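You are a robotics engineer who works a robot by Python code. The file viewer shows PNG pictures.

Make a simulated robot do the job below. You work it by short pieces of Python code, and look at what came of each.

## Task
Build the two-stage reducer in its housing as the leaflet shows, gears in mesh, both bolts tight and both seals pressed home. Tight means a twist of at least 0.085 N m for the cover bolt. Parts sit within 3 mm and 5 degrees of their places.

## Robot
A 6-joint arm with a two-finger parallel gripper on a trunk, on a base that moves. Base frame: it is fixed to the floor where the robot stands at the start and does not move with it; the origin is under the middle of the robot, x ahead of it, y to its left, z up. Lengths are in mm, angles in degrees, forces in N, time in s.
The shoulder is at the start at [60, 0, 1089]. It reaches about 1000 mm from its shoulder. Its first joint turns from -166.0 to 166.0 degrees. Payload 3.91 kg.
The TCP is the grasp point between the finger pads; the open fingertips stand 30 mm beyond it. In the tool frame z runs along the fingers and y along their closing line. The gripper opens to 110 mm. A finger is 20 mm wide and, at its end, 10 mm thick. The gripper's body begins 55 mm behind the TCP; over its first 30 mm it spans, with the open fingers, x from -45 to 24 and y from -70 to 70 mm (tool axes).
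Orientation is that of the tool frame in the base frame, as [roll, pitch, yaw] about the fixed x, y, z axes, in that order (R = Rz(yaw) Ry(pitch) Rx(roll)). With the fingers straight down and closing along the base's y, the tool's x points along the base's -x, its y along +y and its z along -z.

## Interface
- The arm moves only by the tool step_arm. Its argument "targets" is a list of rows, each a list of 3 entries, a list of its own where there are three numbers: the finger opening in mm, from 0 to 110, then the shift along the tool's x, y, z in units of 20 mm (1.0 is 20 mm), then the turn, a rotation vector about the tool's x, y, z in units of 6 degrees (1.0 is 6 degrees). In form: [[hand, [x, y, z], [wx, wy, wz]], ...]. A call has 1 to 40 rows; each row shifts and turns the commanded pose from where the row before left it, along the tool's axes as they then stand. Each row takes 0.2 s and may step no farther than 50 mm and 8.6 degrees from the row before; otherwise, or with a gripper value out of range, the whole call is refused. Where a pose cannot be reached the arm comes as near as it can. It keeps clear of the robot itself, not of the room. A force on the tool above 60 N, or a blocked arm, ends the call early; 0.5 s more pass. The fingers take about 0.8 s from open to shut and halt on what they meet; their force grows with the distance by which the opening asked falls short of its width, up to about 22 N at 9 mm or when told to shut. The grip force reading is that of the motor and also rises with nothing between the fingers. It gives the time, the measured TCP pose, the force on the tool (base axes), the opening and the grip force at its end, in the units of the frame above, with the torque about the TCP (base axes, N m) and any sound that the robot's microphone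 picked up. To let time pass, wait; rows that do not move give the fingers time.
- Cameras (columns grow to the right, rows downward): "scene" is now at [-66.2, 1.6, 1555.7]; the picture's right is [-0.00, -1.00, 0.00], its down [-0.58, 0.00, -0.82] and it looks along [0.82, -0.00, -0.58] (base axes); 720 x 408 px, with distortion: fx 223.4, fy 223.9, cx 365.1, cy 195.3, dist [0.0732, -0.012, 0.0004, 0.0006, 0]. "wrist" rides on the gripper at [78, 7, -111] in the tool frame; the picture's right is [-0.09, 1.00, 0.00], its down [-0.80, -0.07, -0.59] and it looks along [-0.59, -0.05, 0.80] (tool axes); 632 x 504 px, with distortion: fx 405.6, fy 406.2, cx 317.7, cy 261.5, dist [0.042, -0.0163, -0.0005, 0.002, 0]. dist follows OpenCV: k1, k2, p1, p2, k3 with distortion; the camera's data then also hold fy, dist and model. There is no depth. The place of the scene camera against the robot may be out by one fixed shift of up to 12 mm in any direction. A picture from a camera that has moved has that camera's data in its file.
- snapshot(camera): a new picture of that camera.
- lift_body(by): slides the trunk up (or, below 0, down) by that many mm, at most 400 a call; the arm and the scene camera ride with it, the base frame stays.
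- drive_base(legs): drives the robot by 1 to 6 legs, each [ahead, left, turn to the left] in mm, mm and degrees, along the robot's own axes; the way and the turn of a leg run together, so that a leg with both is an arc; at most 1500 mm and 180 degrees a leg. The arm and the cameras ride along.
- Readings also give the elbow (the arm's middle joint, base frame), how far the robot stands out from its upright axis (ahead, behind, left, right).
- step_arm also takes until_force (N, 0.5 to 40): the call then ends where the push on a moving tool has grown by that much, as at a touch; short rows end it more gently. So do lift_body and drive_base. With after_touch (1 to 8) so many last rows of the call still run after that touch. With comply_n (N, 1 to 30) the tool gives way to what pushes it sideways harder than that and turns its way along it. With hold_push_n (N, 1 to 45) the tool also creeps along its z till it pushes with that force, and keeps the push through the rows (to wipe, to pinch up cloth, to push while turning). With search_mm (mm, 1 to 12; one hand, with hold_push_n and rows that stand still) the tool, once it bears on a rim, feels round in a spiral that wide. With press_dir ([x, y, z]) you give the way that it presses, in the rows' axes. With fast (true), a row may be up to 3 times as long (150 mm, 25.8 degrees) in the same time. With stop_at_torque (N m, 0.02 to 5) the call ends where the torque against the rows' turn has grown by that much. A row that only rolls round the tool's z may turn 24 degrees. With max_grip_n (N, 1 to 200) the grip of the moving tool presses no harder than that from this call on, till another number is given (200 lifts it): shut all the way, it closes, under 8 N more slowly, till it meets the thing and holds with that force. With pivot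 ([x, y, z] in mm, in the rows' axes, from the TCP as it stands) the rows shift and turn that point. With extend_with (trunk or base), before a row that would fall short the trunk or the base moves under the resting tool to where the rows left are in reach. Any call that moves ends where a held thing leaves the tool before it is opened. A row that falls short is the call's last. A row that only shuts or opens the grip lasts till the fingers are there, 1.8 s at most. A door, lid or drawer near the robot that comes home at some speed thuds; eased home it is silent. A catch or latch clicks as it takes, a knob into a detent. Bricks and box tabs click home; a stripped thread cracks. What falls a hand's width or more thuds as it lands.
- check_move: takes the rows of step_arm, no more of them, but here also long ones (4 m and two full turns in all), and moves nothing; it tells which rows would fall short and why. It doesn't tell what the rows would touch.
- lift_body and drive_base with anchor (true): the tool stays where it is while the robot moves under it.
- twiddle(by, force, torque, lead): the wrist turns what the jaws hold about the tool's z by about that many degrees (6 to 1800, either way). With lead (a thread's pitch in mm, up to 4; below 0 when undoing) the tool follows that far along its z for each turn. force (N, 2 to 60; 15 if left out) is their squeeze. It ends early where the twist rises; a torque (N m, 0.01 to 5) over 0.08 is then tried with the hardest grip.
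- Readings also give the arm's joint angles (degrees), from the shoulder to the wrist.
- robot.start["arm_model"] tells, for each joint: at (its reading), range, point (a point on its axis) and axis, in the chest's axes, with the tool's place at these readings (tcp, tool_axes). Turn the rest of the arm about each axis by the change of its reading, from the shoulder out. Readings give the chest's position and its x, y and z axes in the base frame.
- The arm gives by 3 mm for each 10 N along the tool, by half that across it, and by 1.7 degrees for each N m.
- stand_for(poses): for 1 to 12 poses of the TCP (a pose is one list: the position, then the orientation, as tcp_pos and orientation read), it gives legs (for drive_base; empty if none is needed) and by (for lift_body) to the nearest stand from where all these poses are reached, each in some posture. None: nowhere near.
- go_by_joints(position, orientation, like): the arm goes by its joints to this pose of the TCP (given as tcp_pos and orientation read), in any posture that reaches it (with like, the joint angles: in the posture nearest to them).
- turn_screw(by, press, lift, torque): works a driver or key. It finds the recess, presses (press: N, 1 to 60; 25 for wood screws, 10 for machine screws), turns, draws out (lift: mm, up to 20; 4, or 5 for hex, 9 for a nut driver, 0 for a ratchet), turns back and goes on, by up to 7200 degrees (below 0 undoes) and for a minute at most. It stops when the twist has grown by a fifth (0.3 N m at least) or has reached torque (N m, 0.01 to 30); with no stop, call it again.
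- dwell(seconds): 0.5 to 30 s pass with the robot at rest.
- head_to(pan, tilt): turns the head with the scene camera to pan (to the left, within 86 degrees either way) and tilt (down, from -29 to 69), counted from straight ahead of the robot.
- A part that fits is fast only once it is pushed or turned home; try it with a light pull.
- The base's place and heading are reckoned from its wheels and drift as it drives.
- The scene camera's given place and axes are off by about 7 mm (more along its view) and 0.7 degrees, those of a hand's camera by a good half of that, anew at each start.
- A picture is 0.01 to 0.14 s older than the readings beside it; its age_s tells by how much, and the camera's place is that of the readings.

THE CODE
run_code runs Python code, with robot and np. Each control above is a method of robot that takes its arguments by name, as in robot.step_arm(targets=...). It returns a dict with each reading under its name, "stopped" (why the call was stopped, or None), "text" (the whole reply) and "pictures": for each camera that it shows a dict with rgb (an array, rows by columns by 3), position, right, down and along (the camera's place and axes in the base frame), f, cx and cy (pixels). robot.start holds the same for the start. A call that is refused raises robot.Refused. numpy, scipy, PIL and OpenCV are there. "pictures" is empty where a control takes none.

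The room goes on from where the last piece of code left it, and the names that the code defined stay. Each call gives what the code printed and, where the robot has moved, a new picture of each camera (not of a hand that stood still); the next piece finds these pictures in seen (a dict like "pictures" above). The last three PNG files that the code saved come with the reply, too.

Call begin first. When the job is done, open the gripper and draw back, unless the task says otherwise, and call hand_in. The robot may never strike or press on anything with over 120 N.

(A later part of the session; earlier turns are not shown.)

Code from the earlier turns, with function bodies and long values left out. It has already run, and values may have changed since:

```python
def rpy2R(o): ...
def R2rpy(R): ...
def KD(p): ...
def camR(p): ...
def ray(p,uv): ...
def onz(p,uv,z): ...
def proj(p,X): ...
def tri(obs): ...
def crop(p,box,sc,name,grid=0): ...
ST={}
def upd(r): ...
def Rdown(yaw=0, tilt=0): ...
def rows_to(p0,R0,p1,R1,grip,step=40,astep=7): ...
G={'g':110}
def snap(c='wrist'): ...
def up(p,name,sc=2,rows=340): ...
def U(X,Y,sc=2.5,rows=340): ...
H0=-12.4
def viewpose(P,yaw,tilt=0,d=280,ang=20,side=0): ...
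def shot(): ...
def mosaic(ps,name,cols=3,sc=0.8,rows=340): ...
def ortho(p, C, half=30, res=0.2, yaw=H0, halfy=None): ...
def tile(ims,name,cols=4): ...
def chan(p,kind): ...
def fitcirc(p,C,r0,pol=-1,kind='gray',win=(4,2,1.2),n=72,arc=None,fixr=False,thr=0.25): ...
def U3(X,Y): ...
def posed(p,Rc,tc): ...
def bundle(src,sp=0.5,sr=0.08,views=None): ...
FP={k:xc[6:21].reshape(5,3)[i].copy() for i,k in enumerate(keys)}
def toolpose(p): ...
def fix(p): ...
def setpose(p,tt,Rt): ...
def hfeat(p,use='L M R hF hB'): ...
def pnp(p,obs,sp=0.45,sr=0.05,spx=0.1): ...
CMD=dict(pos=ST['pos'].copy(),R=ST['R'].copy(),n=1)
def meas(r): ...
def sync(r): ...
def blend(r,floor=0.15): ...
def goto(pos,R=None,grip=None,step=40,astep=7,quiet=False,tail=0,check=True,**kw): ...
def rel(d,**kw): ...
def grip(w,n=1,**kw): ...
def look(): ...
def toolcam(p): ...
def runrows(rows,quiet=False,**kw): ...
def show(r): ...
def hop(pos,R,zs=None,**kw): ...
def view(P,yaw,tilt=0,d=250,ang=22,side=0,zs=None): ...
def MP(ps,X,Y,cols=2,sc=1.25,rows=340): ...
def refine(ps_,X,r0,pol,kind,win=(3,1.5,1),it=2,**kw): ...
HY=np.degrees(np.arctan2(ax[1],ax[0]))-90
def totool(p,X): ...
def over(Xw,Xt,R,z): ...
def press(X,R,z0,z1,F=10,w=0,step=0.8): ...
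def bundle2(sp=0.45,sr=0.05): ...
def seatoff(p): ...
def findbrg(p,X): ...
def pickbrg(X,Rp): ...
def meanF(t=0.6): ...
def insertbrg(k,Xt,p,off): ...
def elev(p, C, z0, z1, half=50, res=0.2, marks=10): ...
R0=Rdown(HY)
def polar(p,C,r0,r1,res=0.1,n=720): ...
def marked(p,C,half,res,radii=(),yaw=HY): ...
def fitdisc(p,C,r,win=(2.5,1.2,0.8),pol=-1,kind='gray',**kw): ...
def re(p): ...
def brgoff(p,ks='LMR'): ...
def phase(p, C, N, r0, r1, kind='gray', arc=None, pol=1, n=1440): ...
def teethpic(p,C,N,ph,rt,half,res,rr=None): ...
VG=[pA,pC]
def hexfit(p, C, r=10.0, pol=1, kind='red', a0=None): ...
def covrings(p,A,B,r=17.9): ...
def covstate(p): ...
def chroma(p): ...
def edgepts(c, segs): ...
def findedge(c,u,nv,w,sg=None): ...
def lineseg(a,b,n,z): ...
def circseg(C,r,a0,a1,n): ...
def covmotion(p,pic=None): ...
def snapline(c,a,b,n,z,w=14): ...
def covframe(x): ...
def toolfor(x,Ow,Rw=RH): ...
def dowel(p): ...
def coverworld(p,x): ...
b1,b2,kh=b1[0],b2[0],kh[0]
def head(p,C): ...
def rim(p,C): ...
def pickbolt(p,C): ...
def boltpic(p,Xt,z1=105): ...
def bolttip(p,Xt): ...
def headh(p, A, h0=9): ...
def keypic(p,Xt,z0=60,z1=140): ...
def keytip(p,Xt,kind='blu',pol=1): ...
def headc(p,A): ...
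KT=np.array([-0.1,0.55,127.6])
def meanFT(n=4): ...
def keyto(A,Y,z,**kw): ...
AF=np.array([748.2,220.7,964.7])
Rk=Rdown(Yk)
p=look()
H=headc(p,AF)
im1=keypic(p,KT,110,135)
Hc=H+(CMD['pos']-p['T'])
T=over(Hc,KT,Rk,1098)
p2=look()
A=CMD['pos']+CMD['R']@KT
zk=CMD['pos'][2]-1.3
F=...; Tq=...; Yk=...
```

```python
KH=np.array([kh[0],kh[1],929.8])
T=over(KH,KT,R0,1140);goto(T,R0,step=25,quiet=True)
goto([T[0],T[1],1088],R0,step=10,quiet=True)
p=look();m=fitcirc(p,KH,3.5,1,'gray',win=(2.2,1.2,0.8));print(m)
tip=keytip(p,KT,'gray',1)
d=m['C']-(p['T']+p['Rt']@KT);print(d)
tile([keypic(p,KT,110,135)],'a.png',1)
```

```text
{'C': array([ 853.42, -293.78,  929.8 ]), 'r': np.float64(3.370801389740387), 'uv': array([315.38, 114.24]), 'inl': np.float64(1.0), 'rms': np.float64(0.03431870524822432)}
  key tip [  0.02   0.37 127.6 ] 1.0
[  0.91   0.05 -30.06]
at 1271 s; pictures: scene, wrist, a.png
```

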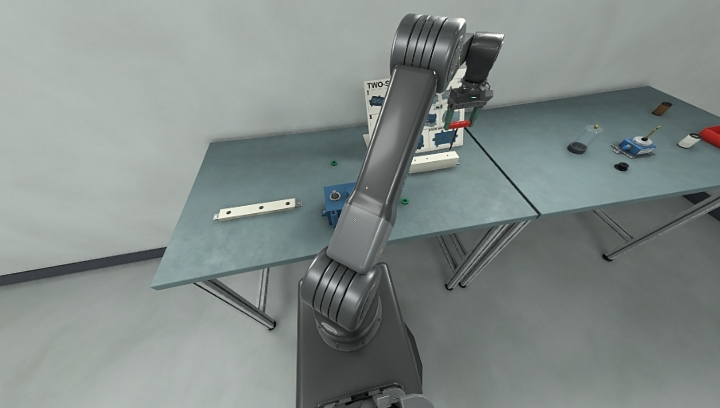

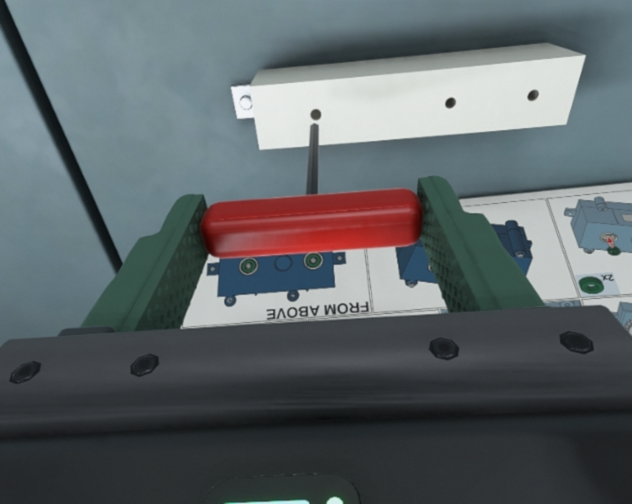

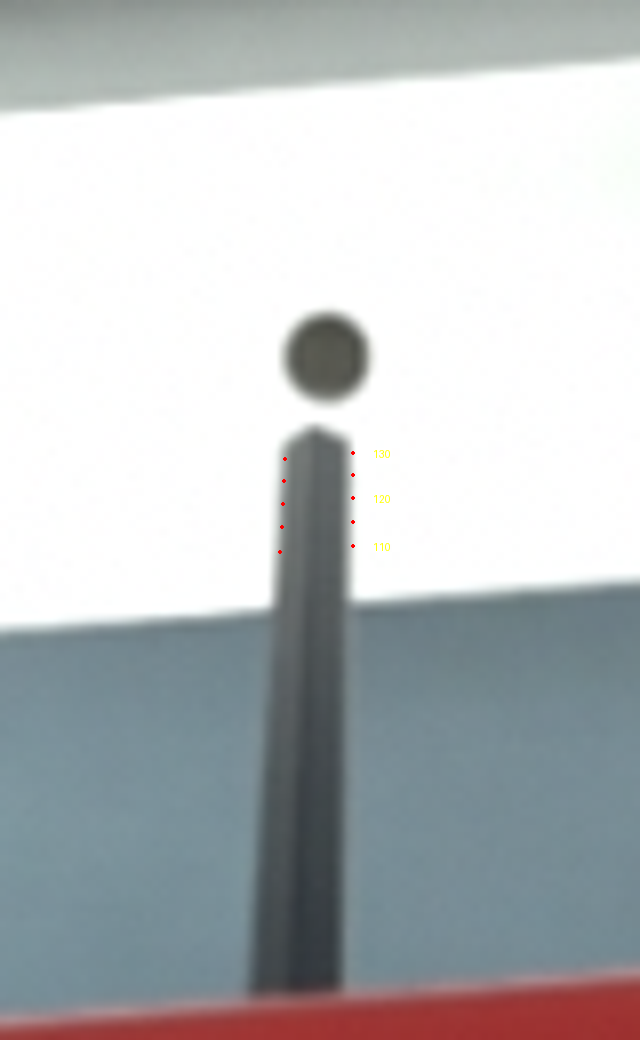

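```python
d=m['C']-(p['T']+p['Rt']@tip);d[2]=0
T=CMD['pos']+d
goto([T[0],T[1],1062],R0,step=6,quiet=True)
r=goto([T[0],T[1],1051],step=1.0,until_force=3)
if not r['stopped']: r=goto([T[0],T[1],1014],step=3,until_force=3.5)
if not r['stopped']: r=goto([T[0],T[1],1004],step=0.8,until_force=3)
F,r=meanF();print(F,CMD['pos'])
if CMD['pos'][2]<1012:
    grip(104,n=2)
    goto([*CMD['pos'][:2],1070],step=10)
```

```text
t 1275.1 pos [853.4, -294.3, 1052.2] ori [-179.9, -0.5, 167.7] F [-0.1, 0.2, 0.2] T [0.0, 0.0, 0.0] w 79.0 gf 21.9 stop None
t 1278.2 pos [852.9, -293.3, 1013.6] ori [179.6, 0.1, 167.8] F [-0.4, 0.6, -0.4] T [0.0, 0.04, 0.0] w 79.0 gf 21.8 stop None
t 1280.5 pos [853.3, -294.2, 1009.2] ori [179.7, 0.1, 167.8] F [-0.3, -1.3, 0.4] T [0.02, 0.06, 0.02] w 79.0 gf 22.0 stop stopped in row 9: the force on the tool changed by as much as was asked; the commanded pose now lies on the row's line, as far along as the tool got
[-0.22  0.22  0.73] [ 853.77 -293.75 1009.2 ]
t 1282.1 pos [853.7, -293.8, 1009.0] ori [-180.0, -0.1, 167.8] F [-0.6, 0.0, -0.9] T [0.0, 0.01, 0.01] w 104.1 gf 0.0 stop None
   >> mean force: [-0.39, 0.31, 0.0]
t 1283.9 pos [854.3, -293.6, 1069.7] ori [-180.0, 0.0, 167.8] F [0.4, -0.8, 0.2] T [0.02, 0.0, 0.03] w 104.1 gf 0.0 stop None
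at 1284 s; pictures: scene, wrist
```

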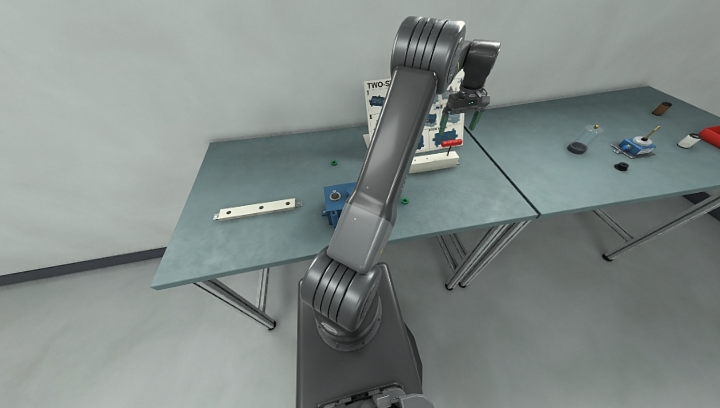

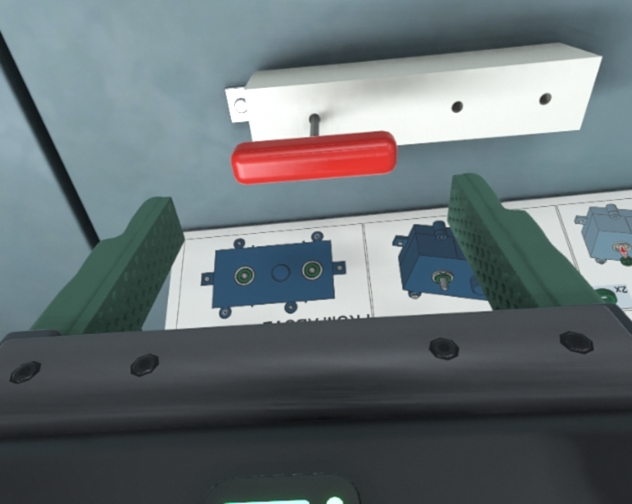

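```python
ZSe=888.0
def findseal(p,X):
    m=fitcirc(p,X,6.3,1,'grn',win=(2.5,1.2,0.8))
    a=np.degrees(np.arctan2(*(np.array(X)[:2]-p['position'][:2])[::-1]))
    m2=fitcirc(p,m['C'],12.8,-1,'grn',win=(1.5,1,0.8),arc=(a-100,a+100))
    print('  seal',m['C'],round(m['r'],2),round(m['inl'],2),m2['C'],round(m2['r'],2),round(m2['inl'],2))
    assert m['inl']>0.6
    return m['C']
def pickseal(X,Rs):
    G['g']=44
    hop([X[0],X[1],1000],Rs,zs=1060,quiet=True)
    p=look();X=findseal(p,X)
    r=goto([X[0],X[1],938],Rs,step=10,until_force=4,quiet=True);assert not r['stopped']
    p=look();X=findseal(p,X);d=X-p['T'];d[2]=0;T=CMD['pos']+d
    r=goto([T[0],T[1],913.6],Rs,step=6,until_force=4);assert not r['stopped']
    p=look();X=findseal(p,X);print(totool(p,X));assert np.linalg.norm(totool(p,X)[:2])<1.6
    r=grip(0,n=2);assert 22<r['grip_width']<27
    p=look();X=findseal(p,X);Xt=totool(p,X);print(Xt)
    rel([0,0,30],step=10,quiet=True)
    p=look();Xt=findseal(toolcam(p),Xt)
    return Xt,p
Rs=Rdown(HY+90)
Xt,p=pickseal(np.array([745.5,-43.8,ZSe]),Rs)
crop(p,(240,150,390,270),7,'a.png')
```

```text
seal [746.45 -43.98 888.  ] 6.3 1.0 [746.47 -43.92 888.  ] 12.88 1.0
  seal [746.2  -43.73 888.  ] 6.34 1.0 [746.23 -43.7  888.  ] 12.86 1.0
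t 1293.1 pos [746.1, -43.7, 912.3] ori [-179.9, 0.0, -102.4] F [0.0, -0.3, 0.5] T [0.04, -0.04, 0.0] w 43.7 gf 0.0 stop None
  seal [745.91 -44.06 888.  ] 6.36 0.96 [746.02 -43.87 888.  ] 12.73 1.0
[ 0.31  0.33 25.22]
t 1295.0 pos [746.0, -43.7, 912.7] ori [180.0, 0.2, -102.4] F [-0.3, 0.1, -0.2] T [-0.02, -0.02, -0.01] w 24.8 gf 22.3 stop None
   >> mean force: [0.09, -0.07, -0.03]
  seal [746.07 -43.22 888.  ] 6.34 0.79 [746.36 -42.36 888.  ] 12.25 1.0
[-0.48  0.2  25.18]
  seal [-0.37  0.14 25.18] 6.43 0.83 [-1.36  0.17 25.18] 12.21 0.99
at 1297 s; pictures: scene, wrist, a.png
```

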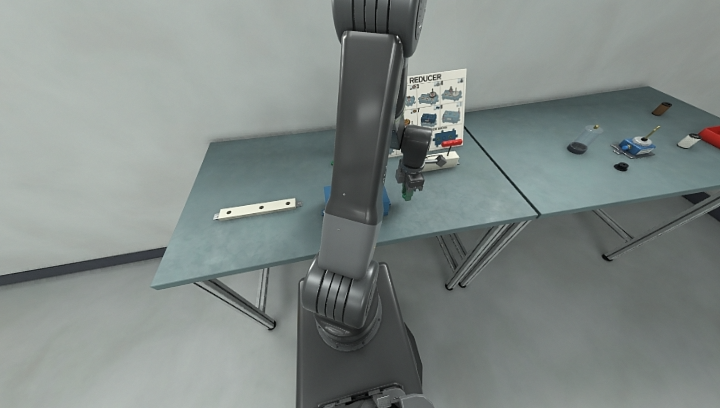

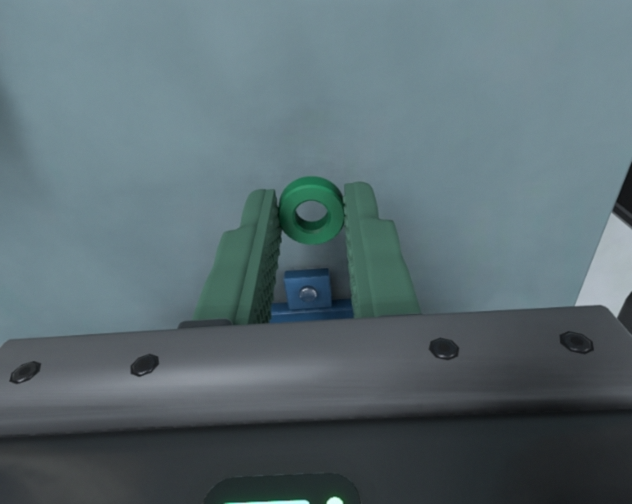

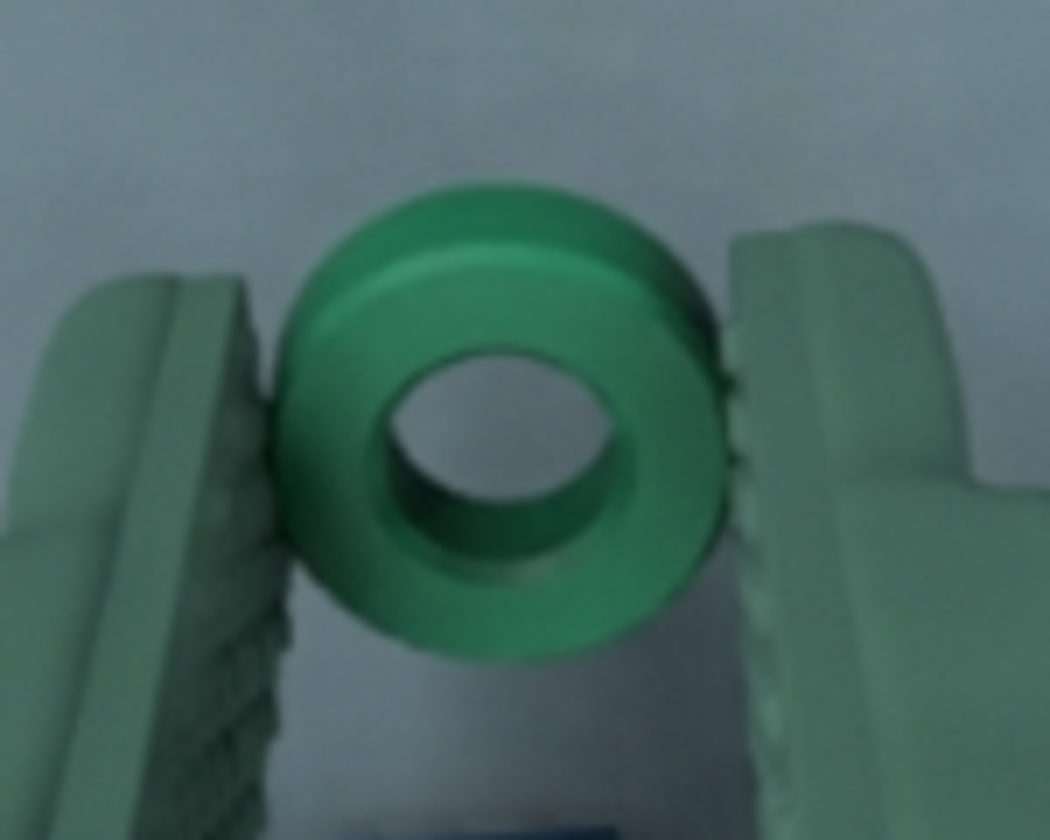

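```python
Xt=np.array([-0.3,0.2,25.2])
CR={k:np.array([FP[k][0],FP[k][1],963.2]) for k in 'LR'}
def sealover(k,Xt,Rs):
    hop(over(CR[k],Xt,Rs,1060),Rs,zs=1060,quiet=True)
    p=look();m=fitcirc(p,CR[k],17.9,-1,'red',win=(2.5,1.2,0.8),n=120,fixr=True);print('ring',m['C']-CR[k],m['inl'])
    d=m['C']-(p['T']+p['Rt']@Xt);d[2]=0;T=CMD['pos']+d
    goto([T[0],T[1],1034],Rs,step=8,quiet=True)
    p=look();m=fitcirc(p,CR[k],17.9,-1,'red',win=(2.5,1.2,0.8),n=120,fixr=True);print('ring',m['C']-CR[k],m['inl'])
    d=m['C']-(p['T']+p['Rt']@Xt);d[2]=0;print('left to correct',d)
    return p,d
p,d=sealover('R',Xt,Rs)
crop(p,(230,100,400,270),5,'a.png')
```

```text
ring [-0.38 -0.63  0.  ] 0.95
ring [-0.65 -0.35  0.  ] 0.7166666666666667
left to correct [-0.27  0.61  0.  ]
at 1302 s; pictures: scene, wrist, a.png
```

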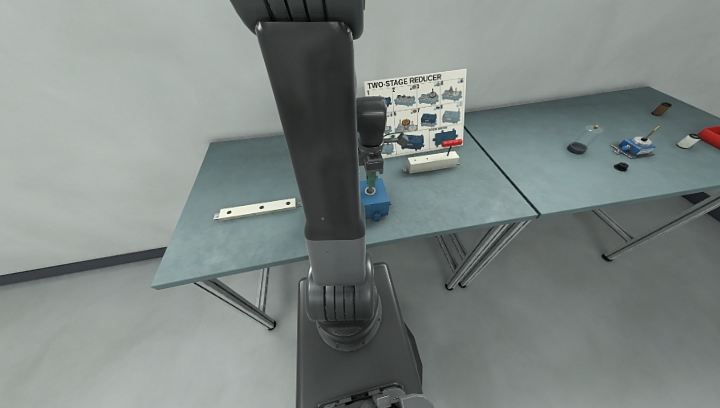

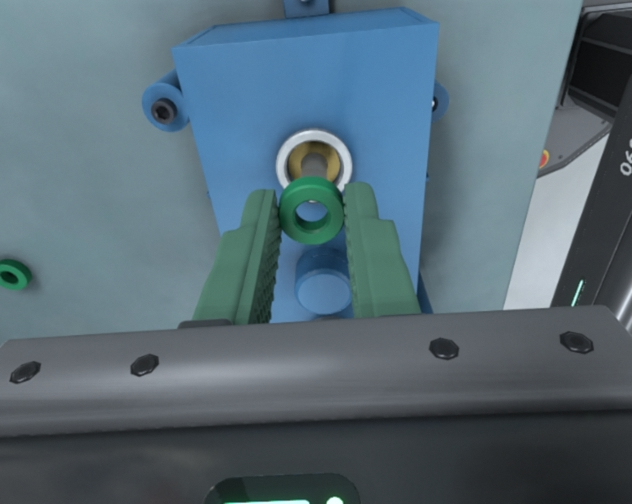

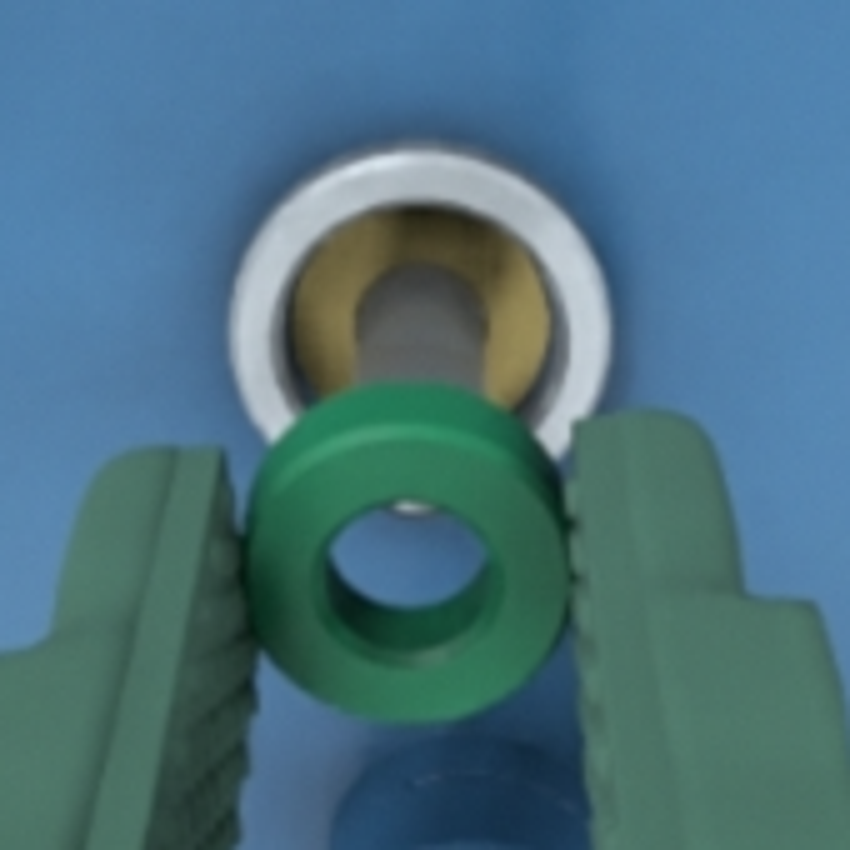

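```python
def sealdown(d,Rs):
    T=CMD['pos']+0.8*d
    goto([T[0],T[1],1025],Rs,step=4,quiet=True)
    r=goto([T[0],T[1],1013],step=1.0,until_force=5)
    F,r_=meanF();print(F,CMD['pos'])
    if r['stopped']: return False
    r=goto([T[0],T[1],1000],step=2,until_force=6)
    F,r_=meanF();print(F,CMD['pos'])
    if r['stopped']: return False
    T[:2]+=0.15*F[:2]
    r=goto([T[0],T[1],989],step=0.7,until_force=7)
    F,r_=meanF();print(F,CMD['pos'])
    return True
ok=sealdown(d,Rs)
p=look();crop(p,(230,130,400,300),5,'a.png')
```

```text
t 1306.2 pos [781.3, 79.7, 1013.7] ori [180.0, 0.1, -102.4] F [0.9, 0.7, 0.3] T [0.03, -0.03, -0.01] w 24.8 gf 22.3 stop None
[ 0.36  0.71 -0.06] [ 781.29   80.33 1013.1 ]
t 1308.5 pos [781.6, 81.3, 999.8] ori [180.0, 0.2, -102.4] F [0.5, 0.4, -1.0] T [0.01, 0.01, -0.03] w 24.8 gf 22.0 stop None
[0.31 0.26 0.64] [781.34  80.57 999.97]
t 1312.3 pos [783.2, 81.1, 993.1] ori [180.0, 0.2, -102.4] F [-1.3, 1.1, 0.9] T [0.04, 0.02, -0.06] w 24.6 gf 21.6 stop stopped in row 13: the force on the tool changed by as much as was asked; the commanded pose now lies on the row's line, as far along as the tool got
[0.56 2.65 1.07] [781.34  80.51 993.1 ]
at 1313 s; pictures: scene, wrist, a.png
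```

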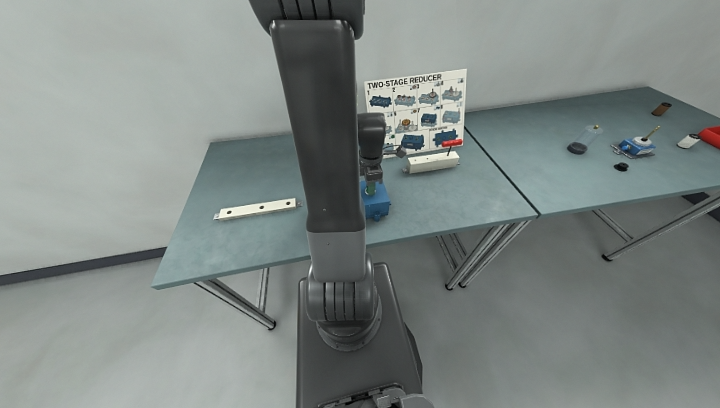

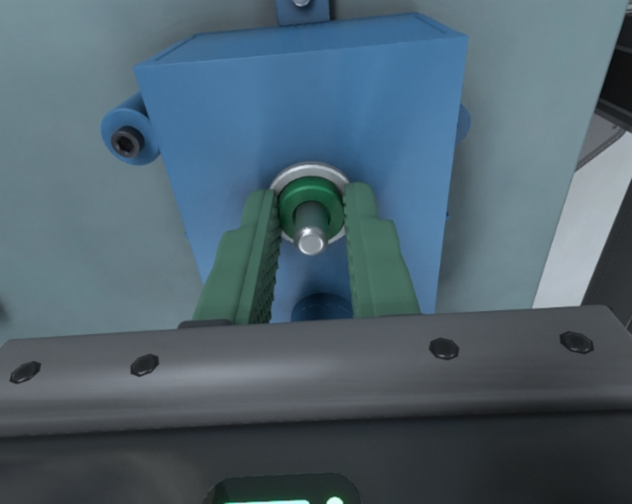

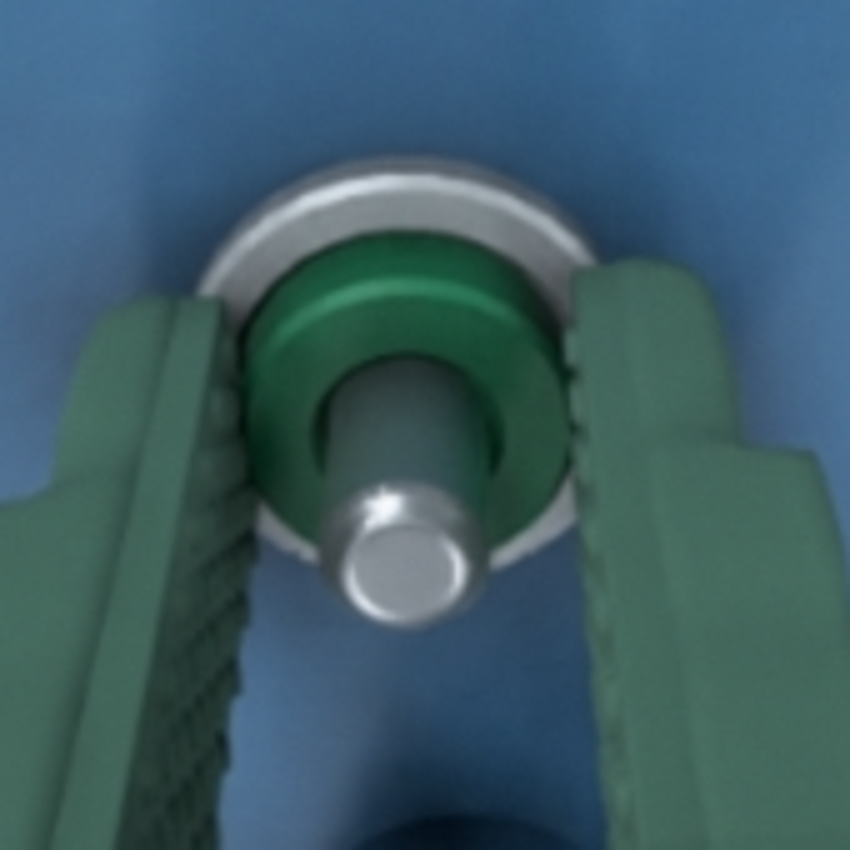

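```python
def sealpress(Rs,Fmax=28):
    grip(34,n=2,quiet=True)
    T=CMD['pos'].copy()
    goto([T[0],T[1],1006],Rs,step=4,quiet=True)
    p0=look()
    grip(15,n=3,quiet=True)
    r=goto([T[0],T[1],992],step=0.7,until_force=3)
    z=CMD['pos'][2];print('touch',z)
    for i in range(9):
        r=upd(robot.step_arm(targets=[[15,[0,0,0.5/20],[0,0,0]]]*3+[[15,[0,0,0],[0,0,0]]]*3));CMD['pos']=CMD['pos']+CMD['R']@[0,0,1.5]
        show(r)
        if r['stopped'] or r['mean force'][2]>Fmax: break
    F,Tq,r=meanFT(2);print(F,r['tcp_pos'])
    if r['stopped']: sync(r)
    goto([T[0],T[1],1006],step=3,quiet=True)
    r=goto([T[0],T[1],992],step=0.7,until_force=3);print('touch after',CMD['pos'][2])
    goto([T[0],T[1],1006],step=3,quiet=True)
    grip(34,n=3,quiet=True)
    p1=look()
    tile([np.array(crop(q,(250,140,380,270),5,None)) for q in (p0,p1)],'a.png',2)
    return p0,p1
CMD['pos'][:2]+=0  
p0,p1=sealpress(Rs)
```

```text
t 1320.6 pos [781.8, 80.6, 998.1] ori [180.0, -0.3, -102.4] F [1.7, 0.5, 1.4] T [0.01, -0.06, 0.02] w 15.0 gf 0.3 stop stopped in row 15: the force on the tool changed by as much as was asked; the commanded pose now lies on the row's line, as far along as the tool got
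   >> heard: snap
touch 998.0949112092849
t 1321.8 pos [782.2, 81.0, 998.1] ori [180.0, -0.3, -102.4] F [1.0, 0.6, 3.7] T [0.06, -0.04, -0.01] w 14.7 gf 0.0 stop None
   >> mean force: [0.75, 0.2, 4.03]
t 1323.1 pos [782.2, 81.0, 998.1] ori [-179.9, -0.2, -102.3] F [0.2, 0.5, 9.8] T [0.05, -0.01, -0.01] w 14.6 gf 0.1 stop None
   >> mean force: [0.62, -0.11, 9.81]
t 1324.4 pos [782.1, 81.0, 998.1] ori [-179.9, -0.2, -102.3] F [0.2, -0.3, 13.2] T [0.1, -0.04, -0.02] w 14.5 gf 0.0 stop None
   >> mean force: [0.21, -0.06, 11.91]
t 1325.7 pos [782.1, 81.1, 998.1] ori [-179.8, -0.2, -102.3] F [-0.6, -0.1, 18.6] T [0.03, 0.01, 0.0] w 14.5 gf 0.1 stop None
   >> mean force: [0.19, 0.28, 17.92]
t 1327.0 pos [782.1, 81.1, 998.1] ori [-179.9, -0.2, -102.3] F [-1.1, 2.0, 20.0] T [0.07, 0.06, 0.02] w 14.4 gf 0.0 stop None
   >> mean force: [-1.47, 0.87, 20.25]
t 1328.3 pos [781.2, 80.6, 998.9] ori [-179.8, -0.2, -102.3] F [-0.2, 0.3, 25.8] T [0.07, 0.02, 0.02] w 13.8 gf 0.0 stop None
   >> mean force: [-0.45, 0.29, 25.95]
t 1329.6 pos [781.2, 80.7, 998.9] ori [-179.8, -0.2, -102.3] F [-0.1, 0.5, 28.4] T [0.08, 0.03, 0.04] w 13.8 gf 0.1 stop None
   >> mean force: [-0.48, 0.45, 28.59]
[-0.29  0.44 28.16] [781.1, 80.6, 998.9]
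t 1335.6 pos [782.3, 79.3, 998.7] ori [179.9, -0.2, -102.5] F [0.9, 0.1, 1.5] T [0.01, -0.02, 0.01] w 14.7 gf 0.0 stop stopped in row 14: the force on the tool changed by as much as was asked; the commanded pose now lies on the row's line, as far along as the tool got
touch after 998.7291420271479
at 1338 s; pictures: scene, wrist, a.png
```

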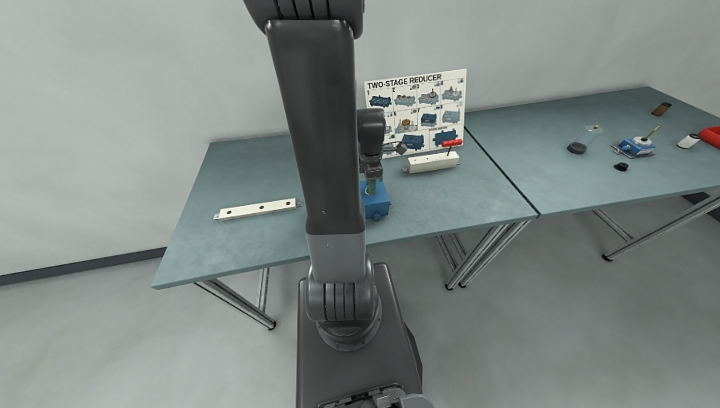

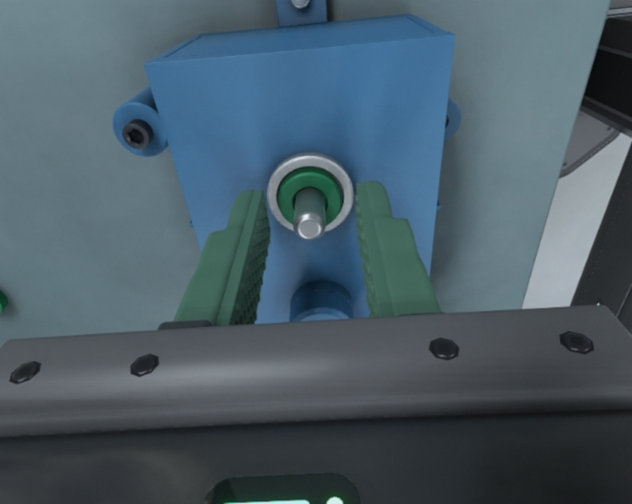

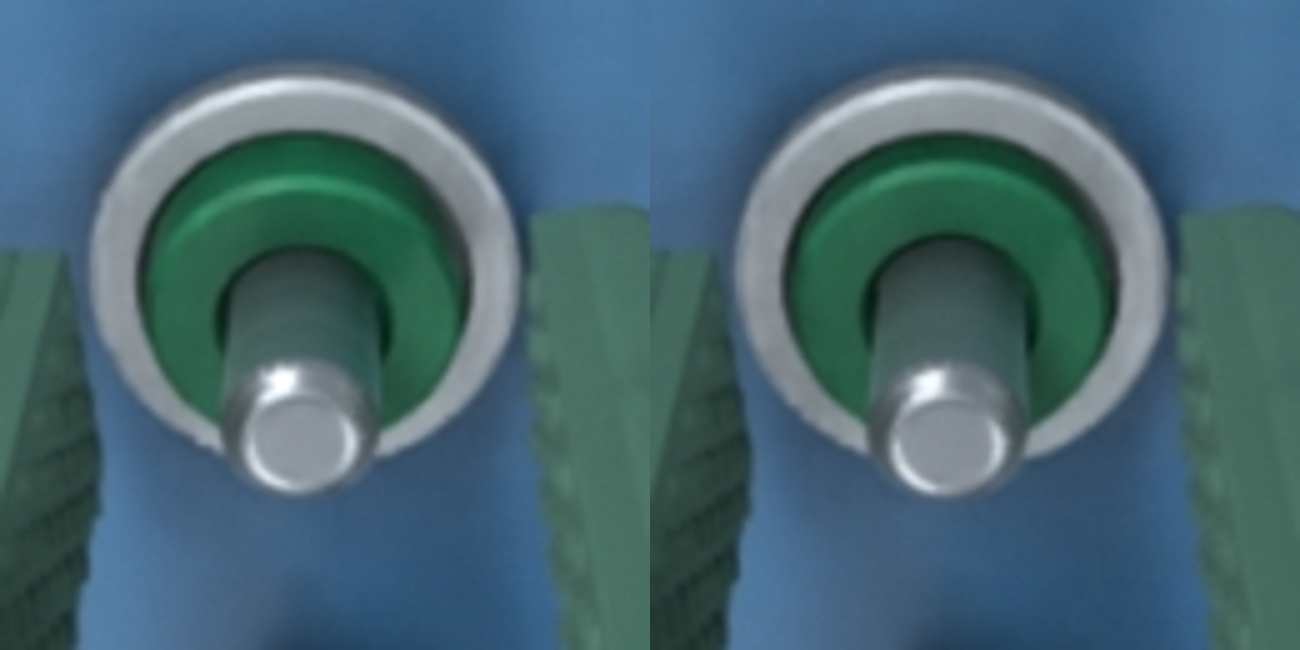

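```python
def upd(r):
    if 'tcp_pos' in r:
        ST['pos']=np.array(r['tcp_pos'],float); ST['R']=rpy2R(r['orientation']); ST['r']=r
    for l in r['text'].split('\n'):
        if 'heard' in l: print('   ** ',l)
    return r
S1=onz(VG[0],U(1000,433,2),ZSe);print(S1)
Rs=Rdown(HY-90)
goto([*CMD['pos'][:2],1060],step=15,quiet=True)
goto([900,110,1060],R0,quiet=True)
Xt,p=pickseal(S1,Rs)
p,d=sealover('L',Xt,Rs)
crop(p,(230,100,400,270),5,'a.png')
```

```text
[1051.64  128.48  888.  ]
  seal [1051.1   128.98  888.  ] 6.22 1.0 [1051.11  128.99  888.  ] 12.81 1.0
  seal [1051.08  128.71  888.  ] 6.25 0.99 [1051.04  128.62  888.  ] 12.81 1.0
t 1351.9 pos [1051.1, 129.4, 914.5] ori [-179.8, 0.0, 77.5] F [-0.3, 0.7, 0.0] T [-0.01, -0.01, -0.03] w 43.3 gf 0.0 stop None
  seal [1050.94  128.12  888.  ] 6.29 0.94 [1050.85  128.    888.  ] 12.77 1.0
[-1.04 -0.01 25.92]
t 1353.6 pos [1051.1, 130.5, 914.4] ori [-179.9, 0.1, 77.5] F [0.5, 0.8, -0.2] T [-0.01, -0.01, 0.02] w 24.4 gf 21.7 stop None
   >> mean force: [-0.05, 0.1, 0.08]
  seal [1051.21  128.58  888.  ] 6.23 0.88 [1050.9   127.81  888.  ] 12.37 0.88
[-0.5   0.24 25.79]
  seal [-0.42  0.25 25.79] 6.35 0.79 [-1.43  0.12 25.79] 12.27 0.93
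ring [ 0.91 -0.29  0.  ] 0.8833333333333333
ring [0.19 0.17 0.  ] 0.7416666666666667
left to correct [-0.36  0.07  0.  ]
at 1361 s; pictures: scene, wrist, a.png
```

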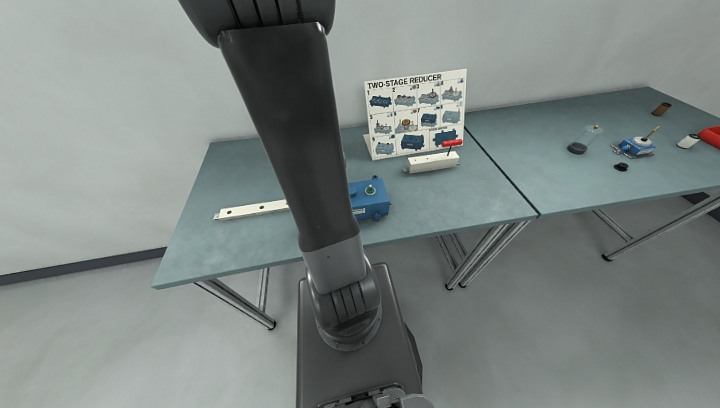

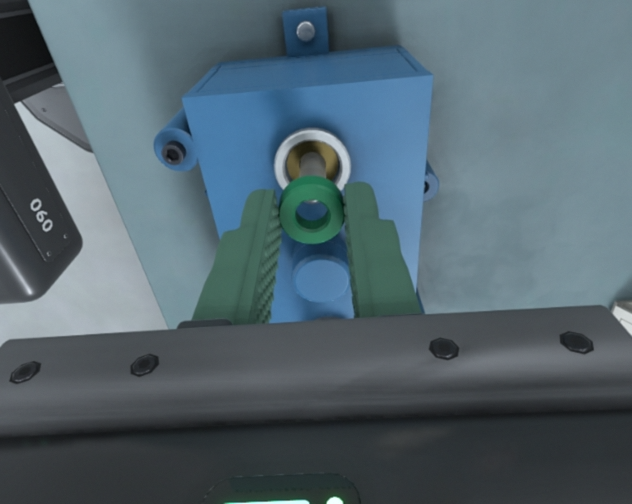

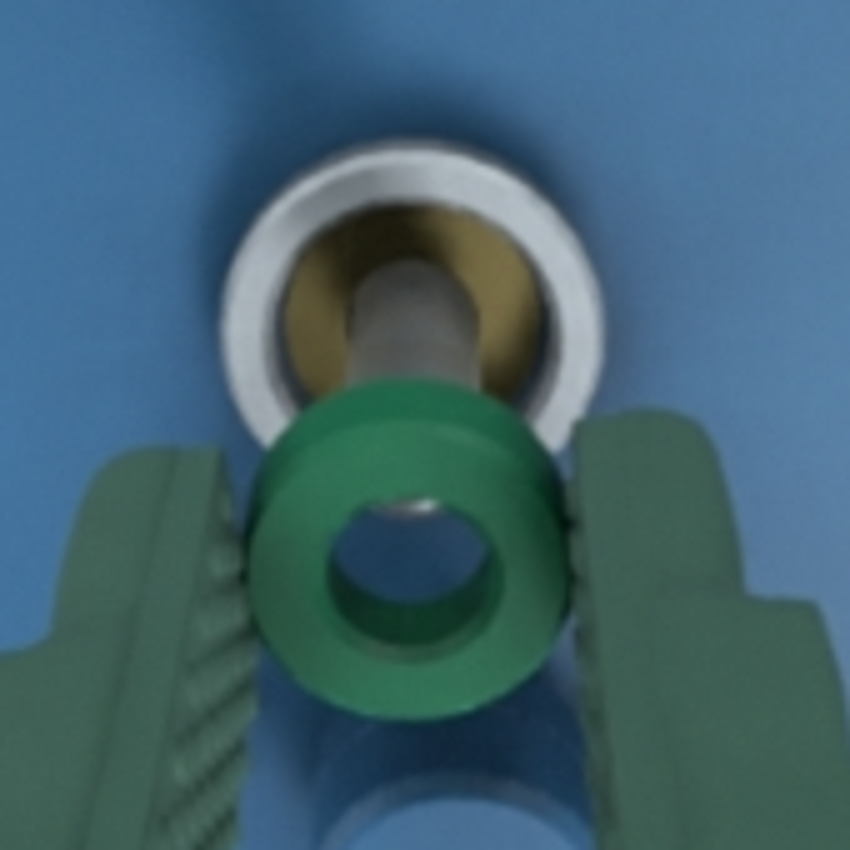

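```python
print(CMD['pos'], d)
ok=sealdown(d,Rs)
print(ok, CMD['pos'])
```

```text
[ 807.63  195.7  1033.79] [-0.36  0.07  0.  ]
t 1364.4 pos [806.4, 196.2, 1012.7] ori [180.0, 0.1, 77.5] F [-0.7, 0.2, -0.7] T [-0.02, -0.01, 0.01] w 24.4 gf 22.3 stop None
[ 0.13  0.15 -0.04] [ 807.19  195.82 1012.96]
t 1366.7 pos [808.5, 195.8, 999.5] ori [-179.9, 0.1, 77.5] F [0.0, 0.6, 0.1] T [0.01, 0.01, 0.02] w 24.4 gf 21.7 stop None
[-0.02 -0.11  0.14] [807.51 195.76 999.93]
t 1370.4 pos [806.5, 196.5, 993.8] ori [-179.9, 0.1, 77.5] F [-0.7, -0.4, 1.8] T [-0.02, 0.03, 0.0] w 24.4 gf 22.1 stop stopped in row 13: the force on the tool changed by as much as was asked; the commanded pose now lies on the row's line, as far along as the tool got
[-0.25 -0.61  1.71] [807.41 195.75 993.79]
True [807.41 195.75 993.79]
at 1371 s; pictures: scene, wrist
```

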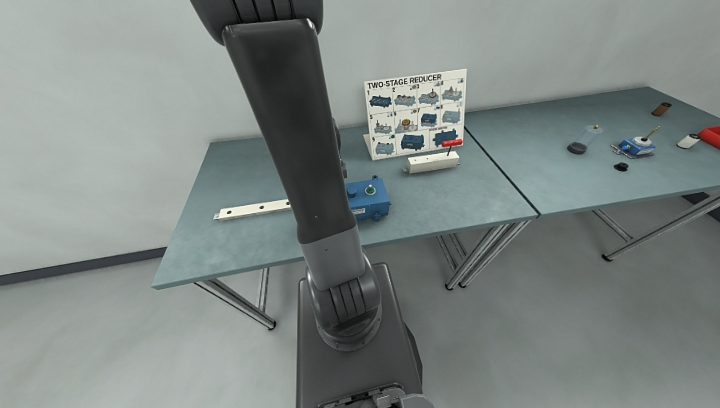

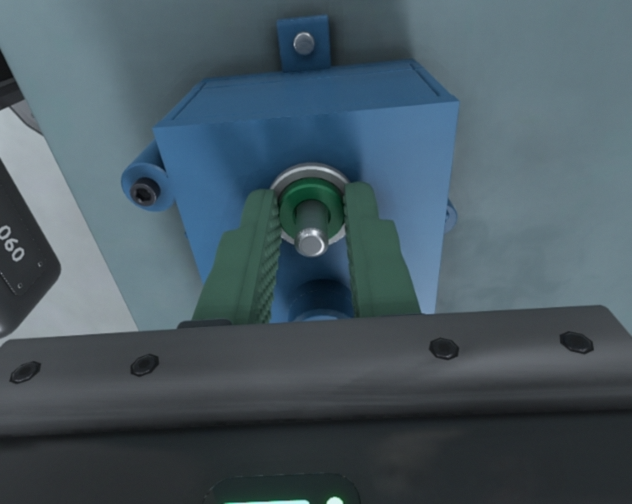

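```python
p0,p1=sealpress(Rs)
print(CMD['pos'])
```

```text
**  heard: snap
t 1377.8 pos [806.6, 196.3, 998.4] ori [-179.9, -0.3, 77.4] F [-1.5, -0.3, 1.2] T [-0.01, 0.02, 0.0] w 15.0 gf 0.2 stop stopped in row 13: the force on the tool changed by as much as was asked; the commanded pose now lies on the row's line, as far along as the tool got
   >> heard: snap
touch 998.3867279292363
t 1379.1 pos [806.7, 196.3, 998.4] ori [180.0, -0.4, 77.4] F [-1.3, -0.4, 3.8] T [0.02, 0.05, -0.01] w 15.0 gf 0.3 stop None
   >> mean force: [-1.24, 0.02, 3.83]
t 1380.4 pos [806.7, 196.4, 998.4] ori [180.0, -0.4, 77.5] F [-1.3, 0.7, 9.4] T [-0.03, 0.06, 0.02] w 14.6 gf 0.6 stop None
   >> mean force: [-1.34, 0.24, 10.26]
t 1381.7 pos [806.7, 196.2, 998.4] ori [179.9, -0.3, 77.5] F [-1.0, 3.1, 13.3] T [0.05, 0.07, 0.01] w 14.6 gf 0.1 stop None
   >> mean force: [-0.6, 2.3, 12.98]
t 1383.2 pos [806.7, 196.3, 998.4] ori [179.8, -0.2, 77.5] F [-0.3, -1.4, 18.1] T [0.0, 0.09, -0.03] w 14.5 gf 0.1 stop None
   >> mean force: [-0.93, -0.4, 16.44]
t 1384.5 pos [806.7, 196.4, 998.4] ori [179.6, -0.1, 77.7] F [-1.1, -1.0, 20.1] T [0.0, 0.13, -0.05] w 14.3 gf 0.0 stop None
   >> mean force: [-0.58, -0.33, 20.42]
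t 1385.8 pos [806.7, 196.3, 998.3] ori [179.6, -0.1, 77.7] F [-0.1, -0.9, 25.7] T [0.0, 0.18, 0.07] w 14.3 gf 0.1 stop None
   >> mean force: [-0.27, -0.76, 26.29]
t 1387.1 pos [806.8, 196.4, 998.3] ori [179.6, -0.1, 77.7] F [0.3, -0.6, 28.7] T [-0.04, 0.13, -0.01] w 14.3 gf 0.1 stop None
   >> mean force: [-0.46, -0.57, 28.76]
[-0.39 -0.38 28.46] [806.8, 196.4, 998.3]
t 1393.6 pos [810.6, 195.9, 998.3] ori [179.7, -0.1, 77.6] F [0.5, -0.4, 2.4] T [0.02, 0.01, 0.0] w 14.8 gf 0.1 stop stopped in row 13: the force on the tool changed by as much as was asked; the commanded pose now lies on the row's line, as far along as the tool got
touch after 998.2754803860535
[ 807.38  195.93 1005.95]
at 1396 s; pictures: scene, wrist, a.png
```

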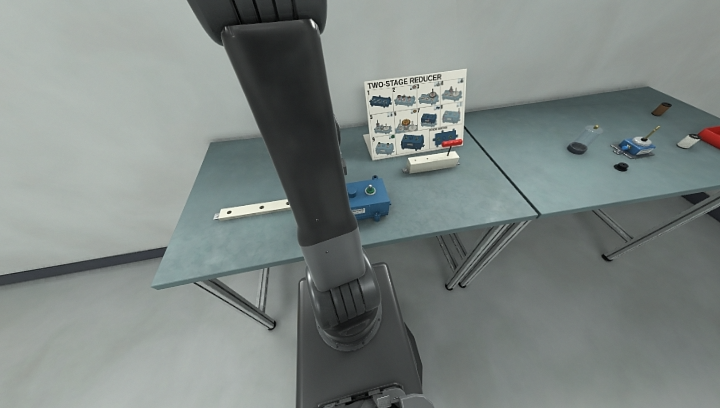

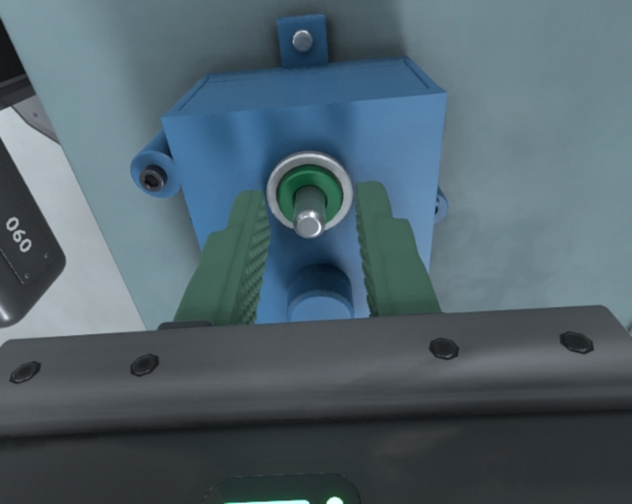

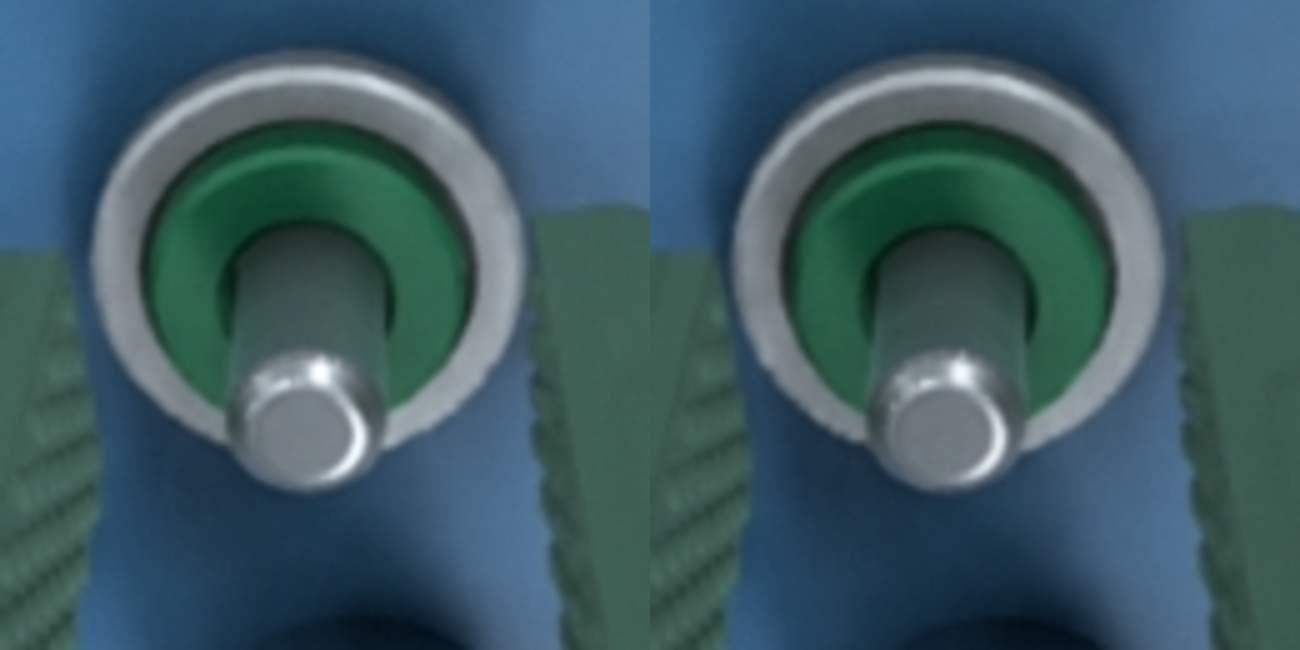

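```python
goto([*CMD['pos'][:2],1070],step=15)
grip(110,4)
import inspect
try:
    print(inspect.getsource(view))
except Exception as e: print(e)
p=view([795,140,962],HY,30,150,0,zs=1070) if False else None
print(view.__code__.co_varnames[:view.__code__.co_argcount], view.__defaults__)
```

```text
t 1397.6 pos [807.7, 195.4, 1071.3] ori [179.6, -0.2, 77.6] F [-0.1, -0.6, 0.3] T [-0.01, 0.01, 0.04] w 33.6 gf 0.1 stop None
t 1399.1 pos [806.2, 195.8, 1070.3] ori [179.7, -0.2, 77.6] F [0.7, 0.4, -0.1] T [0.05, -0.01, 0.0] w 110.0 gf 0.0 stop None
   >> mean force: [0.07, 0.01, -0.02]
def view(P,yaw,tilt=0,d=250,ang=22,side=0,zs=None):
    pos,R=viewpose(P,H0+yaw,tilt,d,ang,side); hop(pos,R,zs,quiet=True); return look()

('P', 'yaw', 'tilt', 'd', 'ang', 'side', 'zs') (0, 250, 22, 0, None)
at 1399 s; pictures: scene, wrist
```

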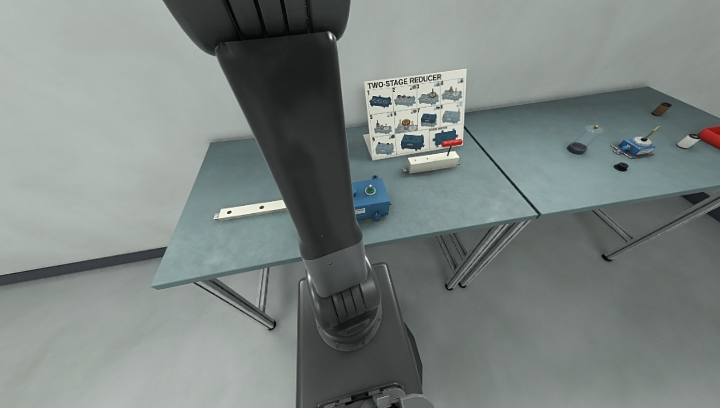

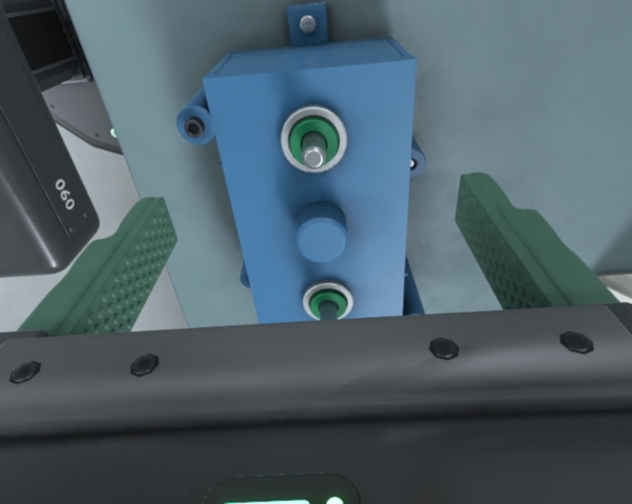

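```python
print(H0,HY)
for a in [(0,0,200,22),(180,0,200,22),(180,25,200,22),(0,25,200,22),(0,-25,200,22),(180,-25,200,22)]:
    pos,R=viewpose(np.array([795,140,955.]),H0+a[0],a[1],a[2],a[3],0)
    print(a,pos.round(),R[:,2].round(2), (pos+R@np.array([78,7,-111])).round())
```

```text
-12.4 -12.374403754806067
(0, 0, 200, 22) [ 797.  136. 1029.] [ 0.  0. -1.] [ 723.  160. 1140.]
(180, 0, 200, 22) [ 793.  144. 1029.] [ 0.  0. -1.] [ 867.  120. 1140.]
(180, 25, 200, 22) [ 824.  137. 1024.] [-0.41  0.09 -0.91] [ 937.  105. 1091.]
(0, 25, 200, 22) [ 766.  143. 1024.] [ 0.41 -0.09 -0.91] [ 653.  175. 1091.]
(0, -25, 200, 22) [ 828.  130. 1021.] [-0.41  0.09 -0.91] [ 806.  142. 1155.]
(180, -25, 200, 22) [ 762.  150. 1021.] [ 0.41 -0.09 -0.91] [ 784.  138. 1155.]
at 1399 s; pictures: none, as the robot has not moved
```

```python
pA=view([795,140,950],0,20,240,22,zs=1080)
up(pA,'a.png',2.5)
```

```text
at 1405 s; pictures: scene, wrist, a.png
```

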